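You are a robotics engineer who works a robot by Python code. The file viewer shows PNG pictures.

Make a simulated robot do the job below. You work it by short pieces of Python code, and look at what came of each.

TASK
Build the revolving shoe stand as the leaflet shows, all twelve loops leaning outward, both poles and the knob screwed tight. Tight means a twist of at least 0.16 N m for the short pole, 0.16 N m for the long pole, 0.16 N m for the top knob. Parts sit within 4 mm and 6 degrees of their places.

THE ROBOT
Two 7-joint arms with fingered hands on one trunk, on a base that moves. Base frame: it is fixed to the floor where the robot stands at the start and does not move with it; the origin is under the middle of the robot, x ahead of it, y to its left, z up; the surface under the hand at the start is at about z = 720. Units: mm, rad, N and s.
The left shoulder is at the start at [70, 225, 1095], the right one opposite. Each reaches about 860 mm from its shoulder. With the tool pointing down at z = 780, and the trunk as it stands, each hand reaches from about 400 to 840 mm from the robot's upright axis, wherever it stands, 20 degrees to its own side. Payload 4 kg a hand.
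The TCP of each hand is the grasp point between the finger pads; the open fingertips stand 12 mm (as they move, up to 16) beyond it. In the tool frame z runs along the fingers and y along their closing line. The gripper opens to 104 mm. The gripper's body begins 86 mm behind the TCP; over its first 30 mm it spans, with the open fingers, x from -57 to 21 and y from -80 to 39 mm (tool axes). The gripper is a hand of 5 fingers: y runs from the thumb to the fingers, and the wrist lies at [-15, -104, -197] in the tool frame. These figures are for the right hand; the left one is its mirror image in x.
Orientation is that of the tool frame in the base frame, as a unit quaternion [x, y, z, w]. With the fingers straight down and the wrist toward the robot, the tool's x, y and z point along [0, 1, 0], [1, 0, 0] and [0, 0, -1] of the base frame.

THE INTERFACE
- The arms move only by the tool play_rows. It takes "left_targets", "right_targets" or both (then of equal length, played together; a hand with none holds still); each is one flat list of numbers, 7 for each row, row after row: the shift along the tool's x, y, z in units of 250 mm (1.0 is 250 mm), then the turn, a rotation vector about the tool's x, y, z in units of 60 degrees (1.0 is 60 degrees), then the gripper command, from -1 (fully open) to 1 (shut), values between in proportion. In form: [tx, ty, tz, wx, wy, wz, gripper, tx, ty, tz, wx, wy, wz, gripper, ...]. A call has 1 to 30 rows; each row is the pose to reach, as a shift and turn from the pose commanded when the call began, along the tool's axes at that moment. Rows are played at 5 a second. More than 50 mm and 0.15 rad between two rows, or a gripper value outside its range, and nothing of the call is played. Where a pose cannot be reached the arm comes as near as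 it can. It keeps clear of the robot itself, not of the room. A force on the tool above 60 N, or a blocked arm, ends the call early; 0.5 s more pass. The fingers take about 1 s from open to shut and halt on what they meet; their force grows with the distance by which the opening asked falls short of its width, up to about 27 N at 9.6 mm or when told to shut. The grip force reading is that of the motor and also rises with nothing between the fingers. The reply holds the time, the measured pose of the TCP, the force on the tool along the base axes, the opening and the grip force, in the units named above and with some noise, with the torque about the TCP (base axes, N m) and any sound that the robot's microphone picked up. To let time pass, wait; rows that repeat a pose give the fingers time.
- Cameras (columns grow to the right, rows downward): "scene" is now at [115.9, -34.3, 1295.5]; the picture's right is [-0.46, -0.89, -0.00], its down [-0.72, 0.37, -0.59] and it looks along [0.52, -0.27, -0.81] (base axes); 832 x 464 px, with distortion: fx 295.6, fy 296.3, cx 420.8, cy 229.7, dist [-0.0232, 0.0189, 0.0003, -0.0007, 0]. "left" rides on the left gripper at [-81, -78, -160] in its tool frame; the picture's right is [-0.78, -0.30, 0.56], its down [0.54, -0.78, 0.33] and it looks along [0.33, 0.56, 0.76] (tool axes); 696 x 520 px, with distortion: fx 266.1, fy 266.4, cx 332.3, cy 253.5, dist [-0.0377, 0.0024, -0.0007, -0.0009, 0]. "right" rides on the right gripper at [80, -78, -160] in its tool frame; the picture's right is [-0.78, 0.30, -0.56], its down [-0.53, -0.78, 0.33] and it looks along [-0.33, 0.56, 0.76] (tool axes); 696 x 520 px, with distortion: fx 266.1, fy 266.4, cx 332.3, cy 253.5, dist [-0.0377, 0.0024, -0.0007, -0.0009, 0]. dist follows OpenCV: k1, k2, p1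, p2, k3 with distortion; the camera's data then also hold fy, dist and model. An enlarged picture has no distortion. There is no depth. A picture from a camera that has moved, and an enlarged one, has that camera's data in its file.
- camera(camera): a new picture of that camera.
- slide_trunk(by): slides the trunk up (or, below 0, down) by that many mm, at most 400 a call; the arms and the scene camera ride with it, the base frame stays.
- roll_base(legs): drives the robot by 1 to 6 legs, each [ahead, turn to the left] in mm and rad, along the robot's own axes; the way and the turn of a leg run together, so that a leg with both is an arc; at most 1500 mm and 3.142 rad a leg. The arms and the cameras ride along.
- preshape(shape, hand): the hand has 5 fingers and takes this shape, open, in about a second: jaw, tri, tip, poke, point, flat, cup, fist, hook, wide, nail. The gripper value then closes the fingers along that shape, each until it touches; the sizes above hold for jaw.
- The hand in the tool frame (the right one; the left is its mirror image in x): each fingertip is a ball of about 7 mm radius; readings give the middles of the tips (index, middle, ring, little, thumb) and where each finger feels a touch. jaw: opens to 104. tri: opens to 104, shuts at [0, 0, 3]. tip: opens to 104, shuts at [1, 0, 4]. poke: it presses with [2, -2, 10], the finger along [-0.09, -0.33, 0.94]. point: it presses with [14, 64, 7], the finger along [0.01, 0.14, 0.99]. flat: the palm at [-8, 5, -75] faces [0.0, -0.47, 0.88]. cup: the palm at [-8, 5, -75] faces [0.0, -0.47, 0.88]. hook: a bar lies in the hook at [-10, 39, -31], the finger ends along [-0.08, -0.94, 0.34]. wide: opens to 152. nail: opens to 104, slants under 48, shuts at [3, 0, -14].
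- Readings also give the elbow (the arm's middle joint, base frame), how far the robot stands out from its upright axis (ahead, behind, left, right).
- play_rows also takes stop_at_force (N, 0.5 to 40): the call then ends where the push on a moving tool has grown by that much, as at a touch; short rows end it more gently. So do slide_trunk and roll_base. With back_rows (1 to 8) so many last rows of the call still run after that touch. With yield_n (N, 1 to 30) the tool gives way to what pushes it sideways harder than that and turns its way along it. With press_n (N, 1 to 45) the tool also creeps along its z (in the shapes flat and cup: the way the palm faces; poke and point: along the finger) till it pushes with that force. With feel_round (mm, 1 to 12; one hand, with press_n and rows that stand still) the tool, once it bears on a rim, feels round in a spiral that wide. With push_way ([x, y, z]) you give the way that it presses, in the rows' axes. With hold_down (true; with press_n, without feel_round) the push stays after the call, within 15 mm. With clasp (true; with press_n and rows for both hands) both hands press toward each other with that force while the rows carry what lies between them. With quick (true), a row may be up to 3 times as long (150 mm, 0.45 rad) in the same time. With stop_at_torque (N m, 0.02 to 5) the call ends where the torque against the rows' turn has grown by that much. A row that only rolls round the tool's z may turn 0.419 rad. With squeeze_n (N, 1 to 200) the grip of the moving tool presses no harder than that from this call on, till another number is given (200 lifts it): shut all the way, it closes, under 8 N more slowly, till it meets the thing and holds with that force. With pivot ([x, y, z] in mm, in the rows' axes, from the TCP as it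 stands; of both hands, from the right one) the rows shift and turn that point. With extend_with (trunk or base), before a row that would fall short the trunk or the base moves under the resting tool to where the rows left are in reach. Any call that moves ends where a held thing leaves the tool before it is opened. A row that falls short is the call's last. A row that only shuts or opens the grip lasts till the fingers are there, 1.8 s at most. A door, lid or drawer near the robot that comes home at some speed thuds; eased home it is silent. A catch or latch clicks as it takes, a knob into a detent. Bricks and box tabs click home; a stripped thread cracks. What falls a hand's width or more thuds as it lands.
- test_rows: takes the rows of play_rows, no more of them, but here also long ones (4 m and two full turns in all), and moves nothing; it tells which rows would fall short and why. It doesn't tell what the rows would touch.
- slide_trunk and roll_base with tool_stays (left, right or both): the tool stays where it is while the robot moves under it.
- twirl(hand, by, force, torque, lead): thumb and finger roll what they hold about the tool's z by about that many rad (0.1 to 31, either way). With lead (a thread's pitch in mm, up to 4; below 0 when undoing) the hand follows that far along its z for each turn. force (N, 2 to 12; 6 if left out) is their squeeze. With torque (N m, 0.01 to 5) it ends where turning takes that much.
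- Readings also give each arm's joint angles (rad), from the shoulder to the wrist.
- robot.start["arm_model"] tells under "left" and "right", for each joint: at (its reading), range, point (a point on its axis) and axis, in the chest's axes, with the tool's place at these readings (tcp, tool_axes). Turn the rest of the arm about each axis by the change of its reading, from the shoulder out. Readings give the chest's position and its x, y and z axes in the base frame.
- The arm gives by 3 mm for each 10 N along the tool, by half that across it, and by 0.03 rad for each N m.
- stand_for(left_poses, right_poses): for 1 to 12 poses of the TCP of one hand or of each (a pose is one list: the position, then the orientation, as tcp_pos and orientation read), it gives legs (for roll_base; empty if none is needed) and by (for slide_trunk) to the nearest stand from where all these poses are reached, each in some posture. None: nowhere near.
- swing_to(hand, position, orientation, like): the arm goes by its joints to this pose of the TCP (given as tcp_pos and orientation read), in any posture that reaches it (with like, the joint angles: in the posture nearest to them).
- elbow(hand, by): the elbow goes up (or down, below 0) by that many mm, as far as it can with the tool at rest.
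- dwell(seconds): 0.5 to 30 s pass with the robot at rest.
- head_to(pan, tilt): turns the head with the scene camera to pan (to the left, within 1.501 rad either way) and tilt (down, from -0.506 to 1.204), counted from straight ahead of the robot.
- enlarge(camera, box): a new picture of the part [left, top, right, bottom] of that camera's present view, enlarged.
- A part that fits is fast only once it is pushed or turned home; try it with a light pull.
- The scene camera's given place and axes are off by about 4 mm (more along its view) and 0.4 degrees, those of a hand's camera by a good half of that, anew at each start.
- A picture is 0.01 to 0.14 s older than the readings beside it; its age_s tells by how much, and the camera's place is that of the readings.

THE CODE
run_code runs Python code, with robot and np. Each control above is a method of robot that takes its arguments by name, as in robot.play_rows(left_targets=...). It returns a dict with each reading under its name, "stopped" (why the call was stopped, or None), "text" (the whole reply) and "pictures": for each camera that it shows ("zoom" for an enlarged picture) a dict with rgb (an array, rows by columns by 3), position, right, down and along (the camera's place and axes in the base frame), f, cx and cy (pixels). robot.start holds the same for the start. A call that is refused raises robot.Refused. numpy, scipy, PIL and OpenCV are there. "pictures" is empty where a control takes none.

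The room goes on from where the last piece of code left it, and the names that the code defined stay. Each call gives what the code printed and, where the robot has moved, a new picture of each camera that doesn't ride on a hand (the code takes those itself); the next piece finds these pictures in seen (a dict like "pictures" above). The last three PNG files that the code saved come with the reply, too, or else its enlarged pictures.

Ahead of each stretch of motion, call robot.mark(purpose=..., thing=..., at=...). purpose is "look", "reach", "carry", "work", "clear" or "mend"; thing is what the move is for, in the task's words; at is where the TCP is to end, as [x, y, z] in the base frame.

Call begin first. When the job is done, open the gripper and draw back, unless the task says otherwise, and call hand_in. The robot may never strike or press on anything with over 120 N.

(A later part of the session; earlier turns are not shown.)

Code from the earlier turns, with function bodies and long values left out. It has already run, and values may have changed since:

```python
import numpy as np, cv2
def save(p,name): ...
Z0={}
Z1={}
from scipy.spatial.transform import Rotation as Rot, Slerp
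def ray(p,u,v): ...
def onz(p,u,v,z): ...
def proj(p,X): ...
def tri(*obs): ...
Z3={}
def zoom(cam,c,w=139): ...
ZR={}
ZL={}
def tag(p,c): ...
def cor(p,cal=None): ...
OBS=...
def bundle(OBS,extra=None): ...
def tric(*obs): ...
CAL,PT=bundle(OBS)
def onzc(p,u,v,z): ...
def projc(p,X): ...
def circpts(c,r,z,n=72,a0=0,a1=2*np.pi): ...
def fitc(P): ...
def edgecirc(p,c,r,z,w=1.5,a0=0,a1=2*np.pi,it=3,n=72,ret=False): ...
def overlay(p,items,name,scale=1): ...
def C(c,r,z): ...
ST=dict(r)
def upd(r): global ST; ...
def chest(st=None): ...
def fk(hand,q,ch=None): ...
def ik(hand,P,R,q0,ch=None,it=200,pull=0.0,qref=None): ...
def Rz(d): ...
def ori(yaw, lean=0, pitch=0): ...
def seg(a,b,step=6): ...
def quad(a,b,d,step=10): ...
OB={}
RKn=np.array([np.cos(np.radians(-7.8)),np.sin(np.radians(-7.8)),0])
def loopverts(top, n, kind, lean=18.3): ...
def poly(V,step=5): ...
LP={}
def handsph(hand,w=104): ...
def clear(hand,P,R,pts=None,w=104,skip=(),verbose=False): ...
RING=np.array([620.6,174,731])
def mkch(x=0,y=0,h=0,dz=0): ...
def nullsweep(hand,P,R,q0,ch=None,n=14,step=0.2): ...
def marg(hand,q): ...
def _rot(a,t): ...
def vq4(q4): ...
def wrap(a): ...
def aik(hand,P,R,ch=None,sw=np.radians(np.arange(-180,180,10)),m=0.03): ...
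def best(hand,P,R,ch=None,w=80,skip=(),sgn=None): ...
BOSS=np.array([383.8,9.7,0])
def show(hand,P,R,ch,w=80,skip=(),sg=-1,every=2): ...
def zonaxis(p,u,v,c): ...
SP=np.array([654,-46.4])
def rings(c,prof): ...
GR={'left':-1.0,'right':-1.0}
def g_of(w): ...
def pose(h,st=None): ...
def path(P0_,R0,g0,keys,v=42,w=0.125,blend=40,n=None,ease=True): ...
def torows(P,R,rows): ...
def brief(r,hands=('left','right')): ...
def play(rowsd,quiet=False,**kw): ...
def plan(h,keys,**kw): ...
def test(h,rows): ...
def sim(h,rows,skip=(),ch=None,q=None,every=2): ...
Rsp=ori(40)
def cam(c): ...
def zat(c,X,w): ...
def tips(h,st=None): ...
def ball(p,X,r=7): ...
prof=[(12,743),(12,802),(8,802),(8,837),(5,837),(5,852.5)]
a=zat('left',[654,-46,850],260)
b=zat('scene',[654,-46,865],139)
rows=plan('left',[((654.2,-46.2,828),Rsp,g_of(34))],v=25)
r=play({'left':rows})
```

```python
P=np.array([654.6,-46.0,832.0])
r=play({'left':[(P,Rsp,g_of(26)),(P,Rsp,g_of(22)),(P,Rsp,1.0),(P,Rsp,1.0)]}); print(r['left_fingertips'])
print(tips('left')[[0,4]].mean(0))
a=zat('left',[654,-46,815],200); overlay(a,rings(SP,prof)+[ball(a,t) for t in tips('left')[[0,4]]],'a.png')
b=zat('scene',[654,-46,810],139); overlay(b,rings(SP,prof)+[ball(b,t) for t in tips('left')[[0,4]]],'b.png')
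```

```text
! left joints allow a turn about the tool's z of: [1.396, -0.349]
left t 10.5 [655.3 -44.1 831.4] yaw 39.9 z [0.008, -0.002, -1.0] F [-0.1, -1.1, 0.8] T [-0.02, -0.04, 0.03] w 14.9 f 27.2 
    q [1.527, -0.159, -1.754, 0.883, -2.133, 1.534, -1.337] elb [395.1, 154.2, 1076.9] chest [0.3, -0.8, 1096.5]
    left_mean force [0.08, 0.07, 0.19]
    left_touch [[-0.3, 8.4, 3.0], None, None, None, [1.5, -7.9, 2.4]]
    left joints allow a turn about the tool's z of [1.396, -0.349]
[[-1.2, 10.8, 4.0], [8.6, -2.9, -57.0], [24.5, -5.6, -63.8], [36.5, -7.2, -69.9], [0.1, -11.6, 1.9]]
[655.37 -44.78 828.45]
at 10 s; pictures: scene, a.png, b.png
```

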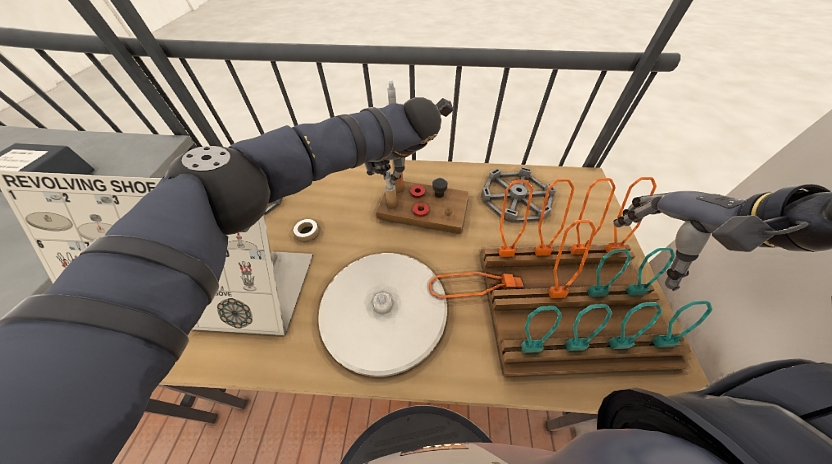

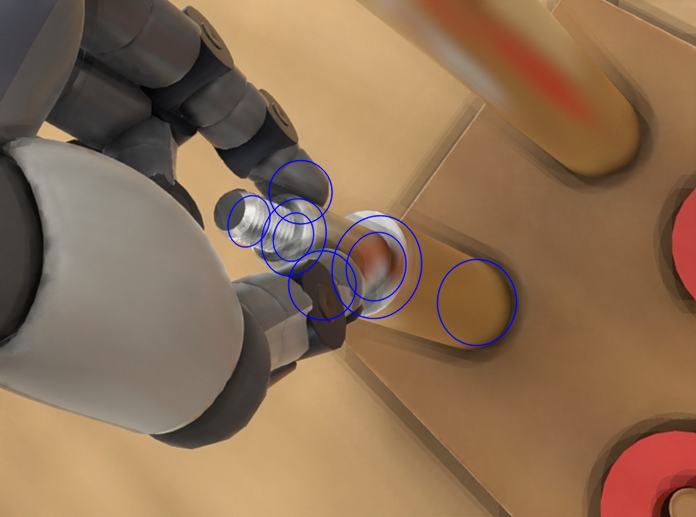

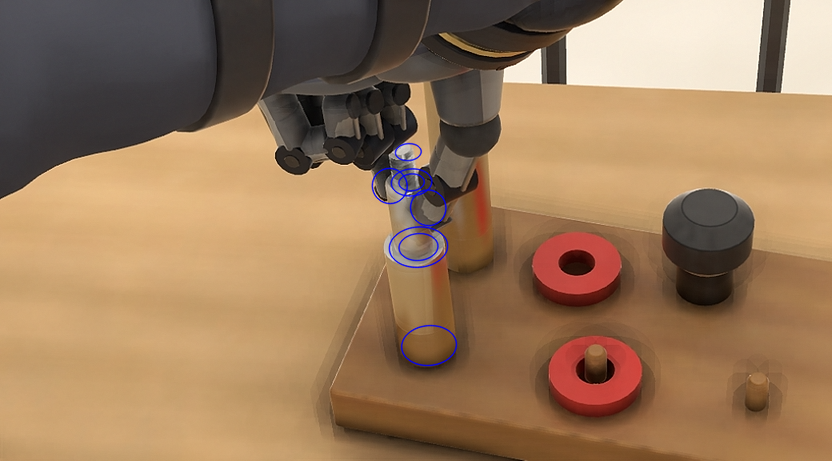

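```python
OB.pop('shortpole')
OB['stud']=seg((383.8,9.7,738),(383.8,9.7,776))
WAIT=np.array([315,255,850.]); Rw=ori(-45)
show('left',WAIT,Rw,None,w=20,sg=1)
rowsL=plan('left',[((654.3,-46,865),ori(40),1,12),((600,-10,885),ori(25),1),((390,110,880),ori(-25),1,80),(WAIT,Rw,1)])
print(len(rowsL)); sim('left',rowsL); test('left',rowsL)
RINGP=np.array([620.6,174,0]); Rr=ori(75,-4)
rowsR=plan('right',[((400,-300,1010),ori(20),-1,80),((500,-20,930),ori(60),g_of(90),80),(RINGP+[-8,-15,830],Rr,g_of(80),30),(RINGP+[0,0,775],Rr,g_of(80))])
print(len(rowsR)); sim('right',rowsR,every=1); test('right',rowsR)
```

```text
17
0 [655. -45. 845.] e0 [ 1.55 -0.15 -1.74  0.9  -2.12  1.55 -1.34] [ 393.  155. 1085.] [(23, 'longpole', 'body'), (83, 'leaflet', 'fore')]
2 [626. -27. 875.] e0 [ 1.62  0.01 -1.72  1.22 -2.11  1.59 -1.34] [ 400.  209. 1109.] [(53, 'longpole', 'body'), (85, 'leaflet', 'fore')]
4 [574.   5. 884.] e0 [ 1.66  0.24 -1.72  1.64 -2.13  1.55 -1.37] [ 394.  284. 1122.] [(92, 'leaflet', 'fore'), (109, 'longpole', 'finger')]
6 [517.  37. 883.] e0 [ 1.68  0.44 -1.74  1.97 -2.18  1.47 -1.45] [ 376.  347. 1127.] [(71, 'leaflet', 'body'), (153, 'stud', 'thumb')]
8 [461.  69. 882.] e0 [ 1.7   0.64 -1.77  2.24 -2.22  1.37 -1.57] [ 345.  406. 1127.] [(47, 'leaflet', 'body'), (126, 'stud', 'thumb')]
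10 [407. 107. 879.] e0 [ 1.71  0.87 -1.81  2.45 -2.25  1.23 -1.78] [ 296.  465. 1124.] [(39, 'leaflet', 'finger'), (126, 'stud', 'finger')]
12 [364. 162. 869.] e20 [ 2.31  0.97 -2.54  2.48 -2.19  0.68 -1.98] [ 226.  491. 1216.] [(46, 'leaflet', 'finger'), (159, 'stud', 'finger')]
14 [330. 225. 856.] e22 [ 2.33  1.56 -2.54  2.48 -1.84  0.81 -2.89] [  93.  554. 1095.] [(75, 'leaflet', 'finger'), (215, 'stud', 'finger')]
16 [315. 255. 850.] e16 [-0.18  2.17 -0.39  2.48 -1.7   0.11 -2.97] [ 120.  501. 1271.] [(90, 'leaflet', 'finger'), (239, 'stud', 'finger')]
left hand would fall short: row 12, 13, 14, 15, 16, 17 (row 12: joint 4 at its end (1 is at the shoulder); short by 5.0 mm and 0.017 rad; the last pose is in reach with the trunk moved by 50.0 mm; with extend_with the robot looks for a place from which the rows are in reach)
left fingertips at the last pose, as now bent (base frame): [[323.0, 246.0, 848.0], [320.0, 262.0, 908.0], [330.0, 276.0, 915.0], [337.0, 284.0, 921.0], [308.0, 263.0, 849.0]]
21
0 [ 317. -401.  932.] e2 [-0.37  0.88  1.    2.48  1.28 -1.76  0.27] [   8. -490.  909.] [(23, 'O5', 'finger'), (45, 'T3', 'thumb')]
1 [ 332. -383.  946.] e0 [-0.32  0.98  0.92  2.48  1.32 -1.73  0.34] [  28. -508.  930.] [(17, 'O5', 'finger'), (61, 'T3', 'thumb')]
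2 [ 354. -356.  967.] e0 [-0.23  1.15  0.79  2.45  1.39 -1.65  0.42] [  56. -532.  973.] [(37, 'O5', 'finger'), (58, 'O2', 'finger')]
3 [ 376. -328.  985.] e0 [-0.15  1.34  0.64  2.41  1.47 -1.5   0.47] [  76. -549. 1030.] [(56, 'O2', 'finger'), (66, 'O5', 'finger')]
4 [ 395. -297.  994.] e0 [-0.11  1.57  0.5   2.37  1.55 -1.26  0.5 ] [  89. -556. 1105.] [(58, 'O1', 'finger'), (63, 'O5', 'thumb')]
5 [ 411. -263.  996.] e0 [-0.19  1.83  0.45  2.34  1.64 -0.99  0.5 ] [ 105. -542. 1185.] [(57, 'O1', 'finger'), (67, 'O5', 'thumb')]
6 [ 426. -228.  989.] e0 [-0.33  2.02  0.51  2.31  1.68 -0.8   0.5 ] [ 136. -519. 1233.] [(63, 'O1', 'finger'), (81, 'O5', 'thumb')]
7 [ 439. -190.  979.] e0 [-0.47  2.16  0.58  2.27  1.69 -0.67  0.5 ] [ 172. -494. 1261.] [(87, 'O1', 'finger'), (101, 'O5', 'thumb')]
8 [ 452. -153.  968.] e0 [-0.59  2.29  0.65  2.22  1.71 -0.57  0.49] [ 210. -466. 1276.] [(98, 'O1', 'thumb'), (128, 'O5', 'thumb')]
9 [ 466. -116.  957.] e0 [-0.7   2.41  0.72  2.15  1.73 -0.51  0.44] [ 245. -437. 1280.] [(107, 'O1', 'thumb'), (156, 'longpole', 'finger')]
10 [479. -79. 947.] e0 [-0.81  2.51  0.8   2.06  1.78 -0.48  0.36] [ 278. -409. 1276.] [(127, 'O1', 'thumb'), (141, 'longpole', 'finger')]
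11 [494. -43. 935.] e0 [-1.02  2.54  1.01  1.96  1.71 -0.58  0.32] [ 315. -400. 1234.] [(136, 'longpole', 'finger'), (150, 'leaflet', 'finger')]
12 [510.  -9. 921.] e22 [-1.12  2.54  1.09  1.92  1.69 -0.58  0.24] [ 328. -399. 1210.] [(117, 'leaflet', 'finger'), (138, 'longpole', 'body')]
13 [528.  24. 905.] e56 [-1.12  2.54  1.06  1.92  1.72 -0.5   0.15] [ 328. -399. 1210.] [(92, 'leaflet', 'finger'), (138, 'longpole', 'body')]
14 [548.  56. 888.] e91 [-1.12  2.54  1.02  1.92  1.74 -0.43  0.08] [ 328. -399. 1209.] [(78, 'leaflet', 'body'), (134, 'longpole', 'body')]
15 [567.  87. 870.] e127 [-1.12  2.54  1.    1.92  1.75 -0.37  0.01] [ 328. -400. 1209.] [(64, 'leaflet', 'body'), (127, 'longpole', 'wrist')]
16 [587. 118. 853.] e165 [-1.12  2.54  0.98  1.92  1.77 -0.32 -0.06] [ 328. -400. 1208.] [(67, 'leaflet', 'body'), (117, 'longpole', 'wrist')]
17 [606. 148. 834.] e202 [-1.12  2.54  0.97  1.94  1.66 -0.28  0.01] [ 328. -400. 1208.] [(45, 'leaflet', 'cam'), (117, 'longpole', 'wrist')]
18 [616. 165. 808.] e229 [-1.12  2.54  0.94  1.94  1.64 -0.24  0.01] [ 328. -400. 1208.] [(31, 'leaflet', 'cam'), (121, 'longpole', 'wrist')]
19 [619. 171. 786.] e245 [-1.12  2.54  0.91  1.95  1.62 -0.21  0.01] [ 328. -401. 1207.] [(30, 'leaflet', 'cam'), (123, 'longpole', 'wrist')]
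20 [621. 174. 775.] e253 [-1.12  2.54  0.89  1.95  1.62 -0.19  0.01] [ 328. -401. 1207.] [(31, 'leaflet', 'cam'), (125, 'longpole', 'wrist')]
right hand would fall short: row 10, 11, 12, 13, 14, 15, 16, 17, 18, 19, 20, 21 (row 10: the arm would meet the other arm; short by 15.0 mm and 0.035 rad; another posture of the arm reaches the last pose; with extend_with the robot looks for a place from which the rows are in reach)
right fingertips at the last pose, as now bent (base frame): [[629.0, 232.0, 772.0], [646.0, 229.0, 772.0], [662.0, 224.0, 777.0], [675.0, 219.0, 797.0], [605.0, 118.0, 773.0]]
at 10 s; pictures: scene
```

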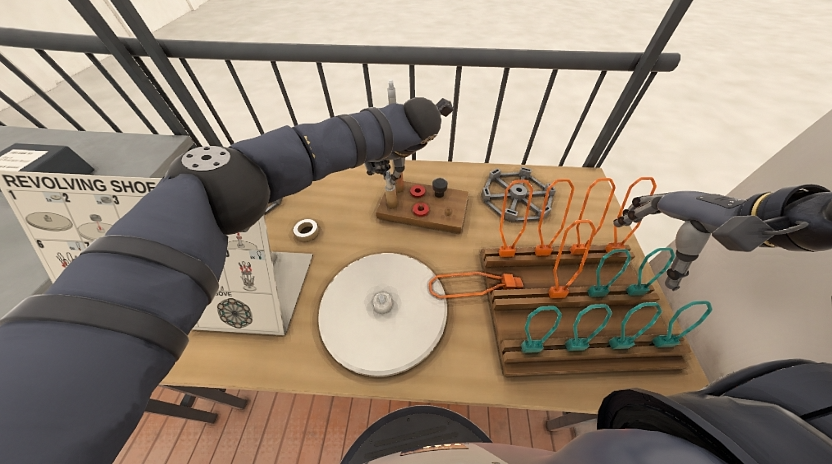

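```python
chB=mkch(h=18,dz=150)
print('ring'); show('right',RING+[0,0,8],Rr,chB)
print('boss'); show('right',BOSS+[0,0,756],ori(75,-4),chB)
print('boss yaw45'); show('right',BOSS+[0,0,756],ori(45,-4),chB)
print('left wait'); show('left',np.array([300,250,880.]),ori(-30),chB,w=20,sg=1)
print('left on stud'); show('left',BOSS+[0,0,860],ori(-45),chB,w=20,sg=1)
print('washer B'); show('right',np.array([618,-114,755.]),ori(10),chB,w=60)
```

```text
ring
    -180 [ 0.68 -0.13 -0.16  0.72  0.49 -0.95 -1.  ] [ 332.  -79. 1004.] [(43, 'leaflet', 'cam'), (125, 'longpole', 'wrist')]
    -160 [ 0.68 -0.25  0.17  0.72  0.25 -1.   -1.14] [ 319.  -49. 1009.] [(43, 'leaflet', 'cam'), (125, 'longpole', 'wrist')]
    -140 [ 0.73 -0.37  0.51  0.72  0.   -1.01 -1.29] [ 312.  -21. 1023.] [(43, 'leaflet', 'cam'), (125, 'longpole', 'wrist')]
    70 [ 1.19  0.13 -2.02  0.72  2.14 -0.36 -0.75] [ 432. -124. 1113.] [(43, 'leaflet', 'cam'), (122, 'longpole', 'fore')]
    90 [ 1.07  0.17 -1.68  0.72  1.71 -0.48 -0.64] [ 421. -137. 1085.] [(43, 'leaflet', 'cam'), (122, 'longpole', 'fore')]
    110 [ 0.95  0.16 -1.33  0.72  1.39 -0.61 -0.65] [ 404. -140. 1058.] [(43, 'leaflet', 'cam'), (124, 'longpole', 'fore')]
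    130 [ 0.84  0.11 -0.99  0.72  1.12 -0.73 -0.71] [ 383. -133. 1033.] [(43, 'leaflet', 'cam'), (125, 'longpole', 'wrist')]
    150 [ 0.75  0.03 -0.65  0.72  0.86 -0.83 -0.81] [ 361. -116. 1015.] [(43, 'leaflet', 'cam'), (125, 'longpole', 'wrist')]
    170 [ 0.7  -0.08 -0.33  0.72  0.61 -0.92 -0.93] [ 341.  -93. 1005.] [(43, 'leaflet', 'cam'), (125, 'longpole', 'wrist')]
boss
    -180 [-0.26  0.03 -0.11  2.    0.46 -1.29 -0.93] [  77. -219.  920.] [(35, 'stud', 'thumb'), (59, 'T1', 'fore')]
    -160 [-0.26 -0.26  0.09  2.    0.35 -1.41 -1.22] [  51. -134.  930.] [(35, 'stud', 'thumb'), (92, 'T1', 'fore')]
    80 [ 1.02  0.84 -1.97  2.    0.2  -0.58  0.86] [ 394. -354. 1115.] [(35, 'stud', 'thumb'), (90, 'O5', 'fore')]
    100 [ 0.58  0.88 -1.43  2.    0.43 -0.68  0.37] [ 331. -383. 1057.] [(35, 'stud', 'thumb'), (53, 'O5', 'fore')]
    120 [ 0.19  0.77 -0.94  2.    0.54 -0.82 -0.03] [ 260. -382. 1003.] [(35, 'stud', 'thumb'), (56, 'O5', 'fore')]
    140 [-0.06  0.56 -0.58  2.    0.57 -0.98 -0.35] [ 188. -351.  959.] [(29, 'T1', 'fore'), (35, 'stud', 'thumb')]
    160 [-0.19  0.31 -0.32  2.    0.54 -1.14 -0.65] [ 125. -295.  930.] [(30, 'T1', 'fore'), (35, 'stud', 'thumb')]
boss yaw45
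    -180 [-0.33  0.11 -0.3   2.07  0.04 -1.08 -0.19] [  61. -247.  927.] [(35, 'stud', 'thumb'), (77, 'T1', 'fore')]
    -160 [-0.39 -0.18 -0.11  2.07  0.04 -1.09 -0.53] [  18. -167.  937.] [(35, 'stud', 'thumb'), (108, 'T1', 'fore')]
    80 [ 1.09  0.7  -2.14  2.07 -0.01 -1.04  1.59] [ 415. -311. 1112.] [(35, 'stud', 'thumb'), (107, 'O5', 'fore')]
    100 [ 0.71  0.8  -1.69  2.07  0.   -1.04  1.23] [ 356. -354. 1058.] [(35, 'stud', 'thumb'), (59, 'O5', 'fore')]
    120 [ 0.31  0.76 -1.21  2.07  0.02 -1.05  0.87] [ 281. -369. 1006.] [(35, 'stud', 'thumb'), (56, 'T1', 'fore')]
    140 [-0.01  0.6  -0.81  2.07  0.03 -1.05  0.52] [ 201. -355.  964.] [(34, 'T1', 'fore'), (35, 'stud', 'thumb')]
    160 [-0.21  0.37 -0.52  2.07  0.04 -1.06  0.16] [ 125. -313.  937.] [(35, 'stud', 'thumb'), (45, 'T1', 'fore')]
left wait
    -180 [-0.15 -0.    0.03  2.34 -2.66  1.71  2.46] [-32. 225. 915.] [(113, 'leaflet', 'finger'), (247, 'stud', 'finger')]
    -160 [-0.14  0.31 -0.13  2.34 -2.53  1.54  2.74] [-56. 321. 929.] [(113, 'leaflet', 'finger'), (247, 'stud', 'finger')]
    -110 [ 0.31  1.01 -0.83  2.34 -2.43  1.02 -2.88] [ -20.  515. 1068.] [(113, 'leaflet', 'finger'), (247, 'stud', 'finger')]
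    -90 [ 0.91  1.13 -1.53  2.34 -2.51  0.81 -2.55] [  27.  550. 1148.] [(113, 'leaflet', 'finger'), (247, 'stud', 'finger')]
    -70 [ 1.55  1.03 -2.25  2.34 -2.72  0.64 -2.12] [  87.  553. 1228.] [(113, 'leaflet', 'finger'), (247, 'stud', 'finger')]
left on stud
    -140 [ 0.57  0.22 -1.18  1.92 -2.65  1.27 -2.91] [154. 342. 974.] [(71, 'stud', 'thumb'), (135, 'leaflet', 'body')]
    -120 [ 0.85  0.29 -1.46  1.92 -2.56  1.12 -2.64] [ 205.  381. 1033.] [(71, 'stud', 'thumb'), (135, 'leaflet', 'body')]
    -100 [ 1.14  0.28 -1.76  1.92 -2.51  0.95 -2.36] [ 252.  393. 1105.] [(71, 'stud', 'thumb'), (135, 'leaflet', 'body')]
    -80 [ 1.41  0.19 -2.03  1.92 -2.53  0.77 -2.04] [ 289.  377. 1182.] [(71, 'stud', 'thumb'), (135, 'leaflet', 'body')]
    -60 [ 1.64  0.03 -2.27  1.92 -2.64  0.62 -1.65] [ 312.  334. 1254.] [(71, 'stud', 'thumb'), (135, 'leaflet', 'body')]
washer B
    -180 [ 0.17  0.03  0.19  1.56  0.04 -1.09 -0.06] [ 211. -183.  923.] [(19, 'T1', 'fore'), (33, 'longpole', 'finger')]
    -160 [ 0.24 -0.19  0.46  1.56 -0.07 -1.08 -0.35] [ 210. -111.  933.] [(33, 'longpole', 'finger'), (66, 'O1', 'fore')]
    60 [ 1.32  0.82 -2.18  1.56  0.36 -0.67  1.78] [ 422. -342. 1174.] [(33, 'longpole', 'finger'), (54, 'O1', 'fore')]
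    80 [ 0.97  0.91 -1.66  1.56  0.39 -0.77  1.43] [ 384. -372. 1120.] [(33, 'longpole', 'finger'), (38, 'O1', 'fore')]
    100 [ 0.6   0.86 -1.12  1.56  0.37 -0.86  1.1 ] [ 340. -377. 1061.] [(27, 'O1', 'fore'), (33, 'longpole', 'finger')]
    120 [ 0.34  0.71 -0.67  1.56  0.32 -0.95  0.8 ] [ 296. -357. 1007.] [(16, 'O5', 'fore'), (25, 'O1', 'fore')]
    140 [ 0.2   0.5  -0.34  1.56  0.24 -1.02  0.51] [ 257. -314.  962.] [(23, 'O5', 'fore'), (24, 'T2', 'upper')]
    160 [ 0.15  0.27 -0.06  1.56  0.14 -1.07  0.22] [ 227. -254.  933.] [(3, 'T1', 'fore'), (25, 'T2', 'upper')]
at 10 s; pictures: none, as the robot has not moved
```

```python
robot.mark(purpose='carry',thing='short pole',at=[363,145,885])
r=upd(robot.slide_trunk(by=150)); brief(r)
W0=Rz(-18)@np.array([305,250,885.]); 
rowsL=plan('left',[((560,-10,965),ori(15),1,80),(W0,ori(-30),1)])
print(W0,len(rowsL)); sim('left',rowsL); test('left',rowsL)
```

```text
left t 12.8 [655.6 -46.2 981.5] yaw 39.9 z [0.008, -0.002, -1.0] F [0.5, 0.0, -1.4] T [0.03, -0.01, 0.01] w 14.9 f 27.0 
    q [1.522, -0.155, -1.744, 0.888, -2.143, 1.541, -1.337] elb [390.7, 156.1, 1222.5] chest [0.3, -0.3, 1244.8]
    left_touch [[-0.5, 7.7, 3.1], None, None, None, [-0.4, -7.7, 2.1]]
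right t 12.8 [ 308.7 -411.  1075.2] yaw 0.0 z [0.0, 0.0, -1.0] F [-0.1, -0.1, 0.1] T [0.03, 0.01, 0.0] w 103.5 f 0.1 
    q [-0.38, 0.822, 1.03, 2.494, 1.255, -1.784, 0.239] elb [2.1, -480.1, 1043.2] chest [0.3, -0.3, 1244.8]
[367.33 143.51 885.  ] 13
0 [647. -43. 980.] e0 [ 1.53 -0.12 -1.75  0.98 -2.15  1.54 -1.32] [ 395.  167. 1227.] [(33, 'longpole', 'finger'), (194, 'leaflet', 'fore')]
2 [606. -27. 973.] e0 [ 1.55  0.06 -1.77  1.35 -2.19  1.52 -1.3 ] [ 401.  225. 1232.] [(68, 'longpole', 'finger'), (162, 'leaflet', 'finger')]
4 [554.  -1. 960.] e0 [ 1.56  0.24 -1.82  1.69 -2.26  1.45 -1.32] [ 395.  285. 1235.] [(120, 'leaflet', 'finger'), (121, 'longpole', 'finger')]
6 [499.  39. 940.] e0 [ 1.55  0.44 -1.9   1.99 -2.4   1.34 -1.37] [ 377.  347. 1233.] [(76, 'leaflet', 'finger'), (183, 'stud', 'thumb')]
8 [443.  83. 917.] e0 [ 1.54  0.65 -2.02  2.22 -2.58  1.2  -1.47] [ 344.  409. 1228.] [(44, 'leaflet', 'finger'), (153, 'stud', 'thumb')]
10 [391. 124. 895.] e0 [ 1.52  0.86 -2.17  2.36 -2.78  1.03 -1.61] [ 298.  463. 1223.] [(45, 'leaflet', 'finger'), (147, 'stud', 'finger')]
12 [367. 144. 885.] e0 [ 1.36  1.02 -2.06  2.4  -2.83  0.96 -1.83] [ 253.  496. 1196.] [(54, 'leaflet', 'finger'), (154, 'stud', 'finger')]
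every row is in reach
left fingertips at the last pose, as now bent (base frame): [[376.0, 139.0, 883.0], [370.0, 153.0, 944.0], [376.0, 170.0, 951.0], [381.0, 180.0, 957.0], [357.0, 152.0, 884.0]]
at 13 s; pictures: scene
```

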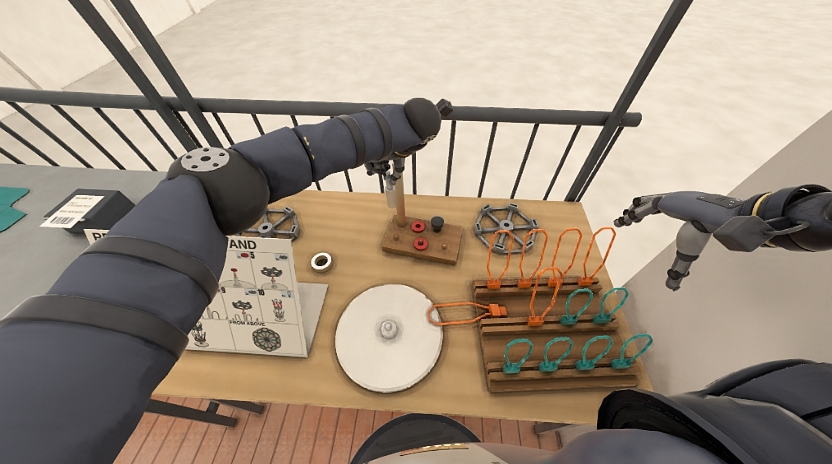

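```python
P4=cam('scene'); Z4={}
Z4['wheelL']=tag(zoom('scene',(270,222),100),'scene'); Z4['ring']=tag(zoom('scene',(321,262),100),'scene'); Z4['boss']=tag(zoom('scene',(388,327),100),'scene')
Z4['tray']=tag(zoom('scene',(420,235),139),'scene'); Z4['wheelR']=tag(zoom('scene',(505,228),110),'scene'); Z4['lying']=tag(zoom('scene',(468,313),110),'scene')
Z4['rack']=tag(zoom('scene',(565,305),300),'scene'); Z4['base']=tag(zoom('scene',(388,335),220),'scene')
Hr4=cam('right'); Hl4=cam('left')
save(Z4['wheelL'],'a.png'); overlay(Z4['boss'],rings(BOSS,[(18,738),(18,758),(5,758),(5,775)]),'b.png'); overlay(Z4['rack'],[loopverts(LP[k],RKn,k[0]) for k in LP],'c.png',1.5)
```

```text
at 13 s; pictures: a.png, b.png, c.png
```

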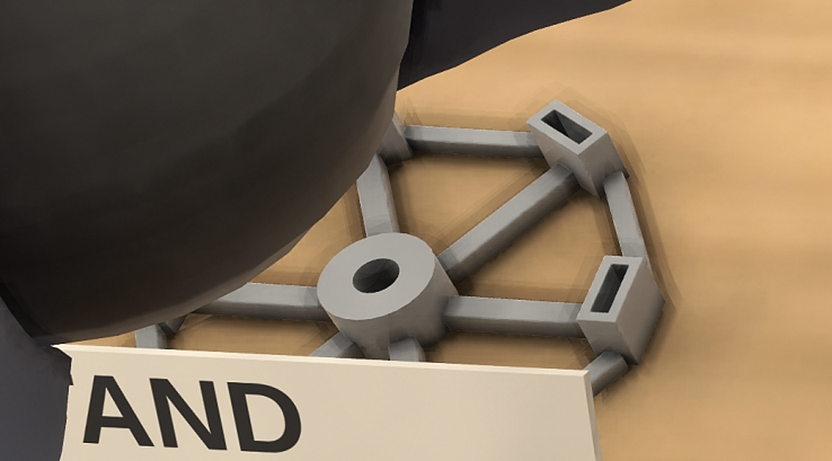

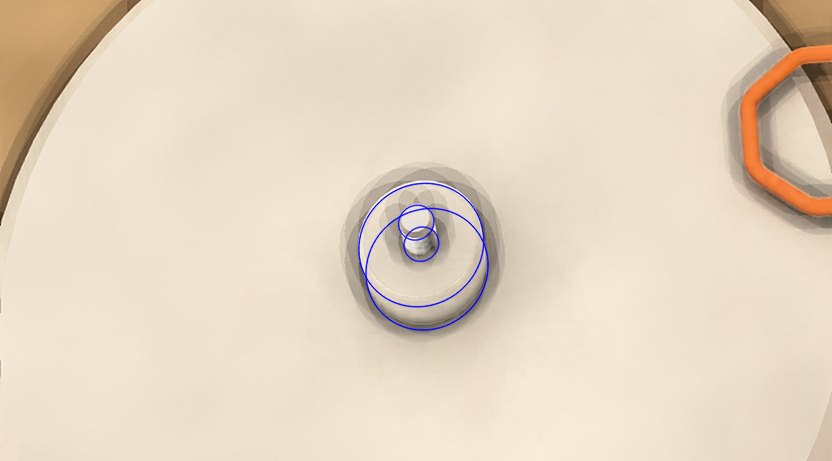

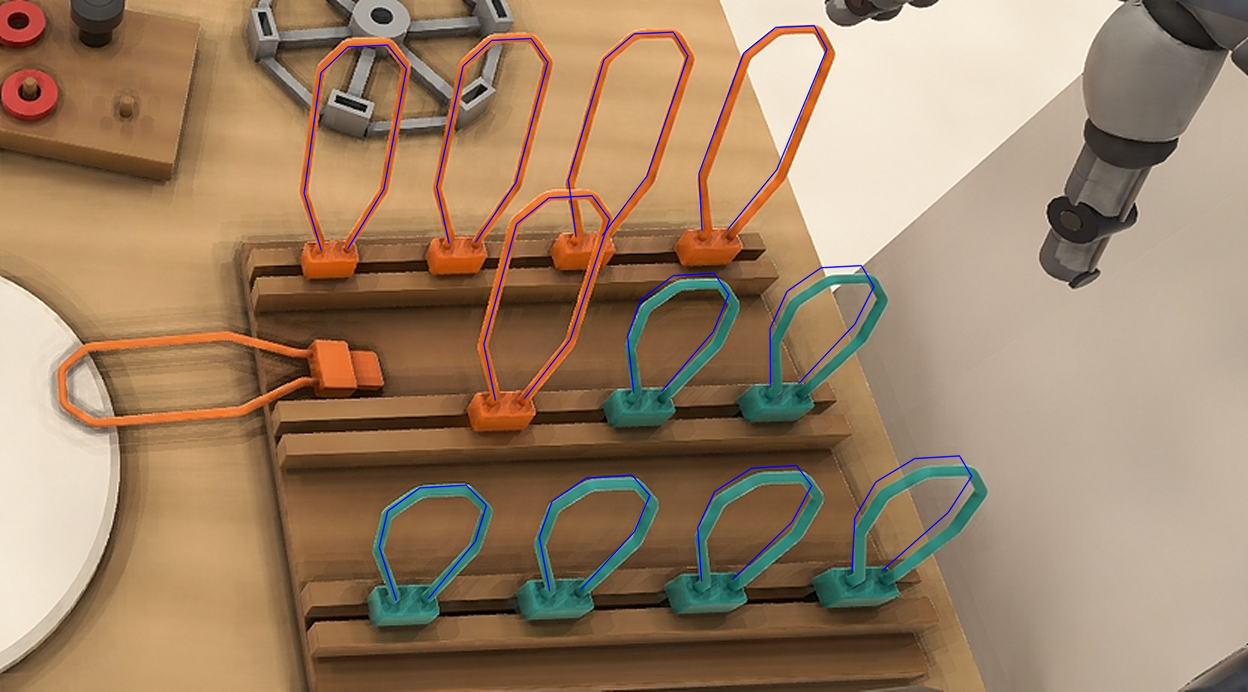

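```python
print('wheelL',edgecirc(Z4['wheelL'],onzc(Z4['wheelL'],376,275,744.5)[:2],8.3,744.5),'ring',edgecirc(Z4['ring'],(620.5,174),28,739),'boss',edgecirc(Z4['boss'],(384,9.7),18,758,a0=-1.5,a1=1.5))
r=play({'left':rowsL})
robot.mark(purpose='reach',thing='white ring',at=[620.6,174,738])
r=upd(robot.roll_base(legs=[[0,float(np.radians(18))]])); brief(r); print(r['robot x, y, heading'])
```

```text
wheelL (array([773.75, 344.22,   8.29]), np.float64(0.08151473110702678), 72) ring (array([621.41, 174.32,  27.91]), np.float64(0.06936736664561494), 72) boss (array([384.6 ,   9.79,  18.02]), np.float64(0.04056130735679098), 72)
  ! left joints allow a turn about the tool's z of: [0.698, -5.585]
left t 15.9 [369.8 146.5 884.4] yaw -30.1 z [-0.001, 0.002, -1.0] F [0.5, -0.3, -1.0] T [-0.02, -0.04, 0.02] w 14.8 f 26.9 
    q [1.379, 1.025, -2.065, 2.407, -2.813, 0.951, -1.838] elb [252.7, 498.4, 1197.0] chest [0.6, -0.6, 1241.5]
    left_touch [[-1.2, 8.0, 3.2], None, None, None, [-0.2, -6.8, 1.8]]
    left joints allow a turn about the tool's z of [0.698, -5.585]
left t 17.6 [305.5 252.5 886.5] yaw -12.2 z [-0.003, 0.0, -1.0] F [-0.2, 0.9, -1.5] T [0.02, 0.0, 0.02] w 14.7 f 26.8 
    q [1.382, 1.025, -2.065, 2.403, -2.81, 0.949, -1.841] elb [85.0, 554.1, 1197.6] chest [0.6, -0.3, 1241.5]
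    left_touch [[-0.8, 7.4, 2.0], None, None, None, [-1.8, -6.5, 1.7]]
right t 17.6 [ 420.9 -294.  1073.9] yaw 18.0 z [0.0, 0.0, -1.0] F [-0.4, -0.2, 0.3] T [-0.01, 0.01, 0.0] w 103.5 f 0.1 
    q [-0.375, 0.833, 1.033, 2.491, 1.264, -1.789, 0.248] elb [151.7, -455.0, 1041.9] chest [0.6, -0.3, 1241.5]
[1.3, -1.3, 0.31]
at 18 s; pictures: scene
```

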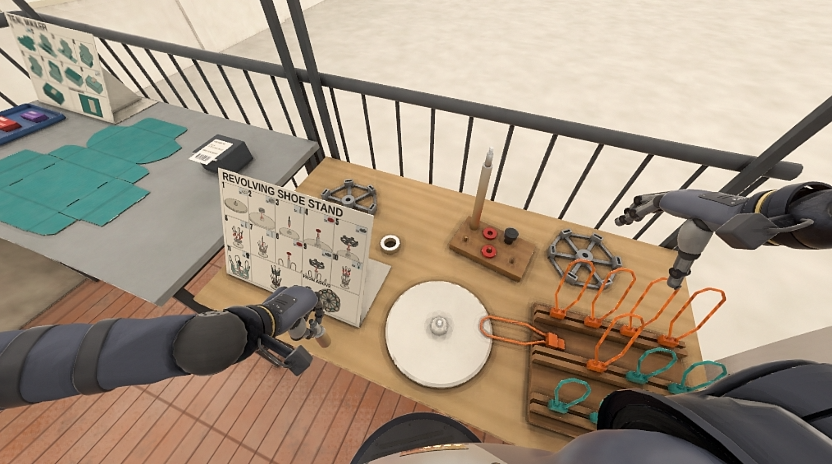

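```python
P5=cam('scene'); Z5={}
Z5['ring']=zat('scene',[621,174,735],100); Z5['boss']=zat('scene',[384,10,758],100); Z5['wheelL']=zat('scene',[774,344,740],100); Z5['tray']=zat('scene',[650,-120,750],139)
print('wheelL',edgecirc(Z5['wheelL'],(773.7,344.2),8.3,744.5,w=3),'ring',edgecirc(Z5['ring'],(621,174),28,739,w=2.5),'boss',edgecirc(Z5['boss'],(384,9.7),18,758,a0=-1.5,a1=1.5,w=2.5),'washB',edgecirc(Z5['tray'],(618.4,-113.8),20,751.5,w=2.5))
rowsR=plan('right',[((490,-120,1000),ori(40),g_of(95),80),(RINGP+[-25,-45,860],ori(72,-4),g_of(80),50),(RINGP+[0,0,775],Rr,g_of(80))])
print(len(rowsR)); sim('right',rowsR,every=1); test('right',rowsR)
save(Z5['wheelL'],'a.png')
```

```text
wheelL (array([773.31, 343.97,   8.28]), np.float64(0.07151432658603163), 72) ring (array([621.29, 174.22,  27.91]), np.float64(0.05784708485207801), 72) boss (array([384.71,   9.62,  17.96]), np.float64(0.04758879268537264), 72) washB (array([ 617.84, -113.86,   19.95]), np.float64(0.0782948691308345), 72)
17
0 [ 426. -282. 1069.] e3 [-0.42  0.87  1.    2.48  1.26 -1.71  0.27] [ 150. -466. 1056.] [(125, 'O1', 'finger'), (128, 'O5', 'thumb')]
1 [ 435. -258. 1059.] e3 [-0.42  0.92  0.88  2.48  1.23 -1.63  0.3 ] [ 160. -472. 1066.] [(116, 'O1', 'finger'), (124, 'O5', 'thumb')]
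2 [ 449. -223. 1044.] e1 [-0.37  1.01  0.68  2.48  1.16 -1.52  0.36] [ 181. -479. 1083.] [(114, 'O1', 'finger'), (127, 'O5', 'thumb')]
3 [ 463. -187. 1029.] e0 [-0.28  1.13  0.44  2.46  1.11 -1.38  0.42] [ 211. -486. 1108.] [(119, 'O1', 'thumb'), (140, 'O5', 'thumb')]
4 [ 477. -152. 1013.] e0 [-0.04  1.27  0.06  2.4   1.07 -1.23  0.5 ] [ 249. -488. 1143.] [(115, 'O1', 'thumb'), (160, 'O5', 'thumb')]
5 [ 492. -117.  996.] e0 [ 0.26  1.16 -0.28  2.34  1.   -1.26  0.45] [ 281. -462. 1115.] [(120, 'O1', 'thumb'), (135, 'longpole', 'finger')]
6 [506. -83. 979.] e0 [ 0.39  1.01 -0.42  2.25  0.94 -1.3   0.36] [ 304. -428. 1081.] [(114, 'longpole', 'finger'), (119, 'O5', 'fore')]
7 [520. -49. 960.] e0 [ 0.47  0.89 -0.52  2.16  0.89 -1.3   0.27] [ 322. -396. 1058.] [(82, 'O5', 'upper'), (106, 'longpole', 'finger')]
8 [534. -16. 941.] e0 [ 0.54  0.79 -0.61  2.05  0.85 -1.28  0.18] [ 337. -365. 1043.] [(55, 'O5', 'upper'), (110, 'T5', 'upper')]
9 [549.  18. 922.] e0 [ 0.59  0.69 -0.68  1.92  0.84 -1.25  0.08] [ 350. -333. 1032.] [(41, 'O5', 'upper'), (99, 'O2', 'upper')]
10 [563.  52. 903.] e0 [ 0.64  0.59 -0.74  1.78  0.83 -1.21 -0.02] [ 362. -301. 1026.] [(37, 'O5', 'upper'), (87, 'leaflet', 'finger')]
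11 [577.  85. 885.] e0 [ 0.7   0.5  -0.79  1.63  0.85 -1.16 -0.14] [ 373. -268. 1023.] [(48, 'O5', 'upper'), (69, 'leaflet', 'body')]
12 [591. 116. 863.] e0 [ 0.74  0.4  -0.83  1.46  0.87 -1.09 -0.25] [ 380. -236. 1023.] [(66, 'leaflet', 'body'), (68, 'O5', 'upper')]
13 [603. 141. 834.] e0 [ 0.77  0.32 -0.86  1.28  0.89 -1.02 -0.37] [ 383. -205. 1022.] [(50, 'leaflet', 'cam'), (88, 'O1', 'upper')]
14 [612. 158. 805.] e0 [ 0.79  0.24 -0.87  1.11  0.92 -0.94 -0.48] [ 383. -179. 1022.] [(36, 'leaflet', 'cam'), (100, 'O1', 'upper')]
15 [618. 169. 785.] e0 [ 0.8   0.18 -0.88  0.98  0.95 -0.89 -0.56] [ 383. -159. 1024.] [(32, 'leaflet', 'cam'), (112, 'O1', 'upper')]
16 [621. 174. 775.] e0 [ 0.81  0.15 -0.88  0.9   0.97 -0.86 -0.61] [ 382. -148. 1025.] [(31, 'leaflet', 'cam'), (119, 'O1', 'upper')]
every row is in reach
right fingertips at the last pose, as now bent (base frame): [[630.0, 231.0, 773.0], [647.0, 228.0, 773.0], [663.0, 224.0, 778.0], [675.0, 218.0, 798.0], [605.0, 117.0, 774.0]]
at 18 s; pictures: scene, a.png
```

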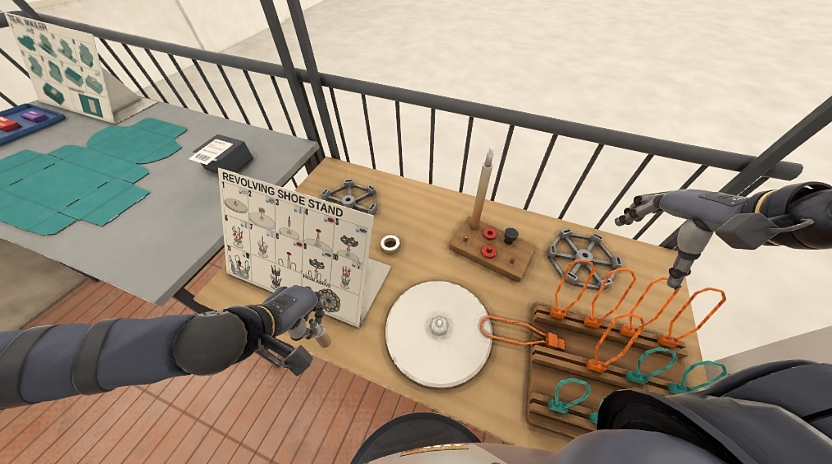

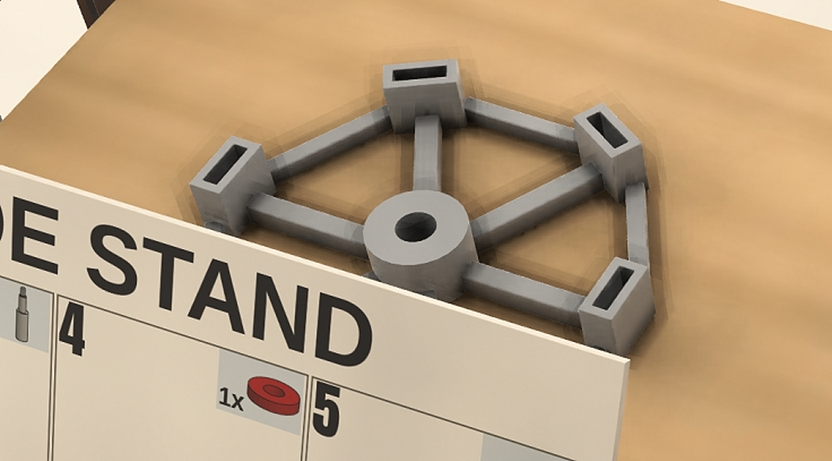

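```python
r=upd(robot.preshape(shape='tri',hand='right')); print(r['right_fingertips'])
Rr=ori(76,-2)
RING=np.array([621.2,174.2,0])
Pg=RING+Rr[:,0]*2.5; Pg[2]=772
rowsR=plan('right',[((490,-110,1020),ori(40),g_of(95),80),(RING+[-20,-45,870],ori(72,-2),g_of(80),50),(Pg,Rr,g_of(78))])
r=play({'right':rowsR}); print(r['right_fingertips'])
a=zat('right',[621,174,745],260); overlay(a,rings(RING,[(28,739),(18.4,739),(28,720)])+[ball(a,t) for t in tips('right')[[0,1,4]]],'a.png')
print(edgecirc(a,RING[:2],18.4,739,w=2.5))
b=zat('scene',[621,174,755],139); overlay(b,rings(RING,[(28,739),(18.4,739),(28,720)])+[ball(b,t) for t in tips('right')[[0,1,4]]],'b.png')
```

```text
[[8.9, 57.9, 2.8], [-8.5, 58.8, 4.2], [-24.9, -6.8, -52.7], [-36.4, -9.1, -56.9], [-0.1, -59.1, 2.0]]
  ! right joints allow a turn about the tool's z of: [1.745, -0.349]
right t 22.7 [619.5 178.3 772. ] yaw 76.1 z [0.032, -0.006, -0.999] F [0.7, 0.2, -0.1] T [-0.01, 0.03, 0.03] w 79.4 f 0.0 
    q [0.827, 0.112, -0.845, 0.815, 1.026, -0.867, -0.698] elb [380.0, -137.3, 1034.8] chest [0.9, 1.0, 1243.2]
    right joints allow a turn about the tool's z of [1.745, -0.349]
[[8.9, 46.1, 4.1], [-9.5, 46.5, 3.6], [-24.7, -6.9, -55.8], [-36.1, -8.4, -61.9], [0.1, -47.4, 3.2]]
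(array([623.39, 173.12,  18.16]), np.float64(0.06294636393183595), 72)
at 23 s; pictures: scene, a.png, b.png
```

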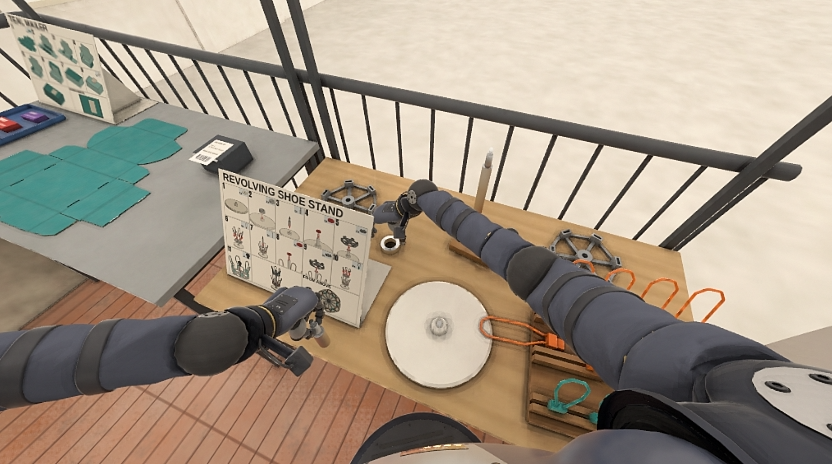

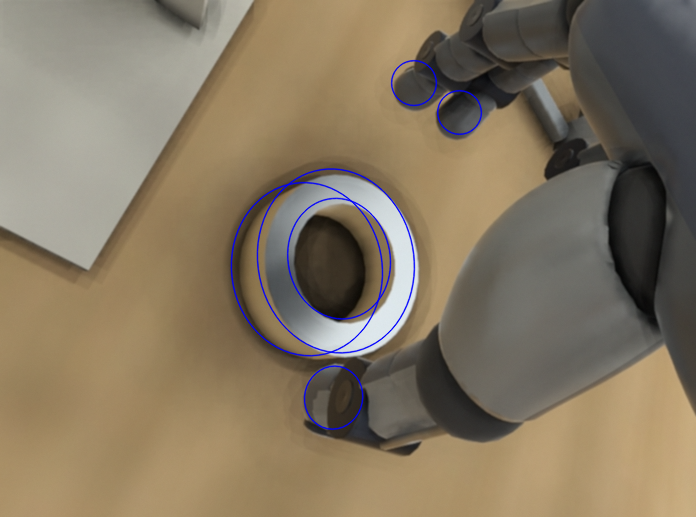

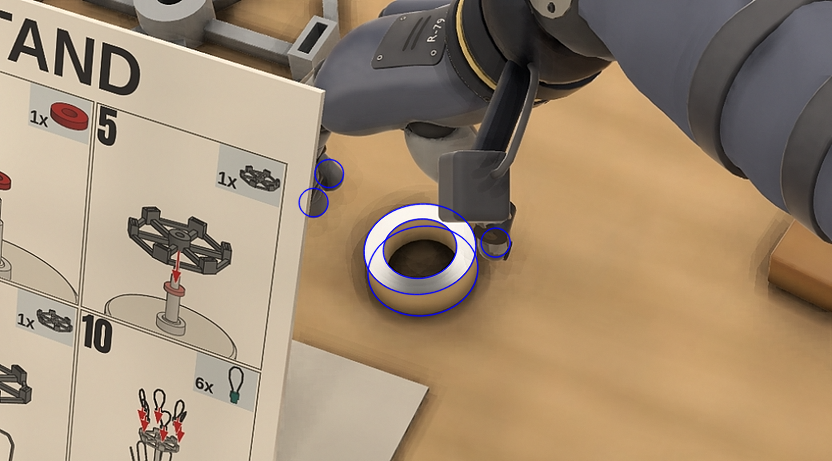

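```python
for i in range(3):
    rr=robot.camera(camera='right'); p=rr['pictures']['right']; print(p['position'],np.round(p['along'],4).tolist(),rr.get('right_tcp_pos'),rr.get('right_orientation'),rr.get('right_fingertips'))
def cobs(p,c,r,z,**k):
    x,res,n=edgecirc(p,c,r,z,**k); uv=projc(p,[x[0],x[1],z]); print('  ',p['cam'],x,round(res,2),n); return (p,*uv)
ra,rb=a,b
OBS['ring']=[cobs(p,(621.5,174),18.4,739,w=3) for p in(Z3['ring'],Z4['ring'],Z5['ring'],ra)]
OBS['wL']=[cobs(p,(773.5,344),8.3,744.5,w=2) for p in(Z4['wheelL'],Z5['wheelL'])]
OBS['boss']=[cobs(p,(384.5,9.7),18,758,a0=-1.5,a1=1.5,w=2) for p in(Z3['boss'],Z4['boss'],Z5['boss'],Z1['base'])]
OBS['washA']=[cobs(p,(684,-118.3),8.25,751.5,w=2) for p in(Z0['tray'],Z1['tray'],Z3['tray'],Z4['tray'],Z5['tray'],ZL['tray'],ZR['tray'])]
OBS['whub']=[cobs(p,(641.4,-390),8.3,744.5,w=2) for p in(Z0['wheelR'],Z1['wheelR'],Z3['wheelR'],Z4['wheelR'],ZL['wheel'],ZR['wheel'])]
OBS['plate']=[(Z3['base'],179,29),(ZL['ring'],460,459),(ra,88,269),(rb,429,388)]
CAL0=dict(CAL)
CAL,PT=bundle(OBS)
for c in CAL: print(c,CAL[c][:3],np.degrees(CAL[c][3:]))
for n in ['ring','wL','boss','washA','whub','plate','shorttop','knob','stud','trayFL']: print(n,*tric(*OBS[n]))
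```

```text
[517.  121.8 927.6] [0.4834, 0.4533, -0.7489] None None None
[517.  121.8 927.6] [0.4834, 0.4533, -0.7489] None None None
[517.  121.8 927.6] [0.4834, 0.4533, -0.7489] None None None
   scene [621.32 174.26  18.41] 0.06 72
   scene [621.43 174.32  18.4 ] 0.06 72
   scene [621.3  174.19  18.41] 0.07 72
   right [623.39 173.12  18.16] 0.06 72
   scene [773.74 344.22   8.29] 0.07 72
   scene [773.32 343.98   8.28] 0.06 72
   scene [384.88   9.75  17.94] 0.05 72
   scene [384.61   9.79  18.02] 0.05 72
   scene [384.7    9.62  17.97] 0.04 72
   scene [385.39   9.44  17.94] 0.11 72
   scene [ 683.83 -118.09    8.32] 0.07 72
   scene [ 684.15 -118.36    8.16] 0.2 71
   scene [ 683.7  -118.13    8.26] 0.06 72
   scene [ 683.31 -118.08    8.25] 0.1 72
   scene [ 683.59 -118.26    8.24] 0.1 72
   left [ 684.52 -118.31    8.13] 0.09 72
   right [ 683.87 -118.47    8.03] 0.13 72
   scene [ 641.34 -389.81    8.3 ] 0.05 72
   scene [ 641.82 -390.59    8.32] 0.16 72
   scene [ 641.1  -389.96    8.32] 0.06 72
   scene [ 640.82 -389.69    8.28] 0.06 72
   left [ 641.8  -389.68    8.26] 0.04 72
   right [ 641.21 -389.99    8.06] 0.12 72
scene [ 0.2   1.   -3.82] [ 0.2  -0.1  -0.35]
left [ 0.89  0.37 -0.87] [-0.13  0.06 -0.15]
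right [-1.39  0.   -0.52] [-0.01  0.17  0.21]
ring [624.98 174.89 735.42] [0.39 0.09 0.04 0.44]
wL [779.25 346.24 739.75] [0.03 0.03]
boss [385.41   9.67 757.86] [0.18 0.12 0.04 0.18]
washA [ 685.4  -118.53  750.81] [0.09 0.17 0.04 0.28 0.09 0.28 0.13]
whub [ 642.25 -390.52  744.52] [0.1  0.13 0.14 0.14 0.18 0.1 ]
plate [553.41 158.21 720.34] [0.27 0.24 0.13 0.14]
shorttop [654.11 -46.32 852.83] [0.29 0.24 0.39 0.26 0.08]
knob [ 667.88 -173.85  789.72] [0.12 0.46 0.37 0.16]
stud [381.33   9.41 782.21] [0.23 0.23]
trayFL [637.43  -1.65 741.58] [0.61 0.71 0.11]
at 23 s; pictures: none, as the robot has not moved
```

```python
def extra1(X,cal): return [(X['wL'][2]-X['whub'][2])/0.3,(X['plate'][2]-X['whub'][2]+22.5)/1.5,(X['ring'][2]-X['whub'][2]+6)/1.5]
CAL,PT=bundle(OBS,extra1)
for c in CAL: print(c,CAL[c][:3],np.degrees(CAL[c][3:]))
for n in ['ring','wL','boss','washA','whub','plate']: print(n,PT[n],*tric(*OBS[n]))
Rr=ori(76); Pg=np.array([622.6,174.0,735.5])
rows=plan('right',[(Pg+[0,0,12],Rr,g_of(76),8),(Pg,Rr,g_of(72))],v=16)
r=play({'right':rows+[rows[-1]]}); print(r['right_fingertips'],tips('right')[[0,1,4]])
a=zat('right',[622,174,735],200); print(edgecirc(a,(622.5,174),18.4,738,w=2.5,a0=-1.2,a1=2.5)); overlay(a,rings((622.6,174),[(28,738),(18.4,738),(28,720)])+[ball(a,t) for t in tips('right')[[0,1,4]]],'a.png')
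```

```text
scene [ 0.38  0.86 -3.78] [ 0.19 -0.11 -0.34]
left [ 1.    0.35 -0.97] [-0.14  0.04 -0.15]
right [-1.65  0.03 -0.52] [-0.02  0.18  0.23]
ring [623.42 174.39 737.42] [624.48 174.71 735.95] [0.36 0.08 0.09 0.51]
wL [775.14 344.14 744.09] [778.52 345.92 740.44] [0. 0.]
boss [385.23   9.65 758.17] [385.23   9.65 758.18] [0.18 0.11 0.04 0.19]
washA [ 685.29 -118.52  750.81] [ 685.32 -118.53  750.76] [0.06 0.16 0.03 0.29 0.08 0.3  0.09]
whub [ 642.47 -390.7   744.09] [ 642.21 -390.52  744.39] [0.1  0.13 0.15 0.16 0.2  0.11]
plate [553.15 158.1  720.7 ] [553.19 158.13 720.58] [0.28 0.22 0.1  0.14]
  ! right joints allow a turn about the tool's z of: [1.571, -0.175]
right t 24.1 [620.6 172.8 735.5] yaw 75.9 z [-0.0, -0.002, -1.0] F [0.2, 0.4, -0.3] T [0.0, 0.04, 0.03] w 73.3 f 0.1 
    q [0.841, 0.042, -0.801, 0.592, 1.117, -0.81, -0.883] elb [379.2, -110.7, 1034.7] chest [0.9, 1.1, 1243.2]
    right joints allow a turn about the tool's z of [1.571, -0.175]
[[7.7, 43.4, 4.1], [-9.3, 42.9, 4.3], [-24.7, -6.9, -55.8], [-36.1, -8.4, -61.9], [-0.5, -43.2, 3.1]] [[623.73 216.76 731.31]
 [640.09 212.12 731.12]
 [610.53 130.78 732.49]]
(array([623.73, 174.29,  18.44]), np.float64(0.059840056235000105), 71)
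at 24 s; pictures: scene, a.png
```

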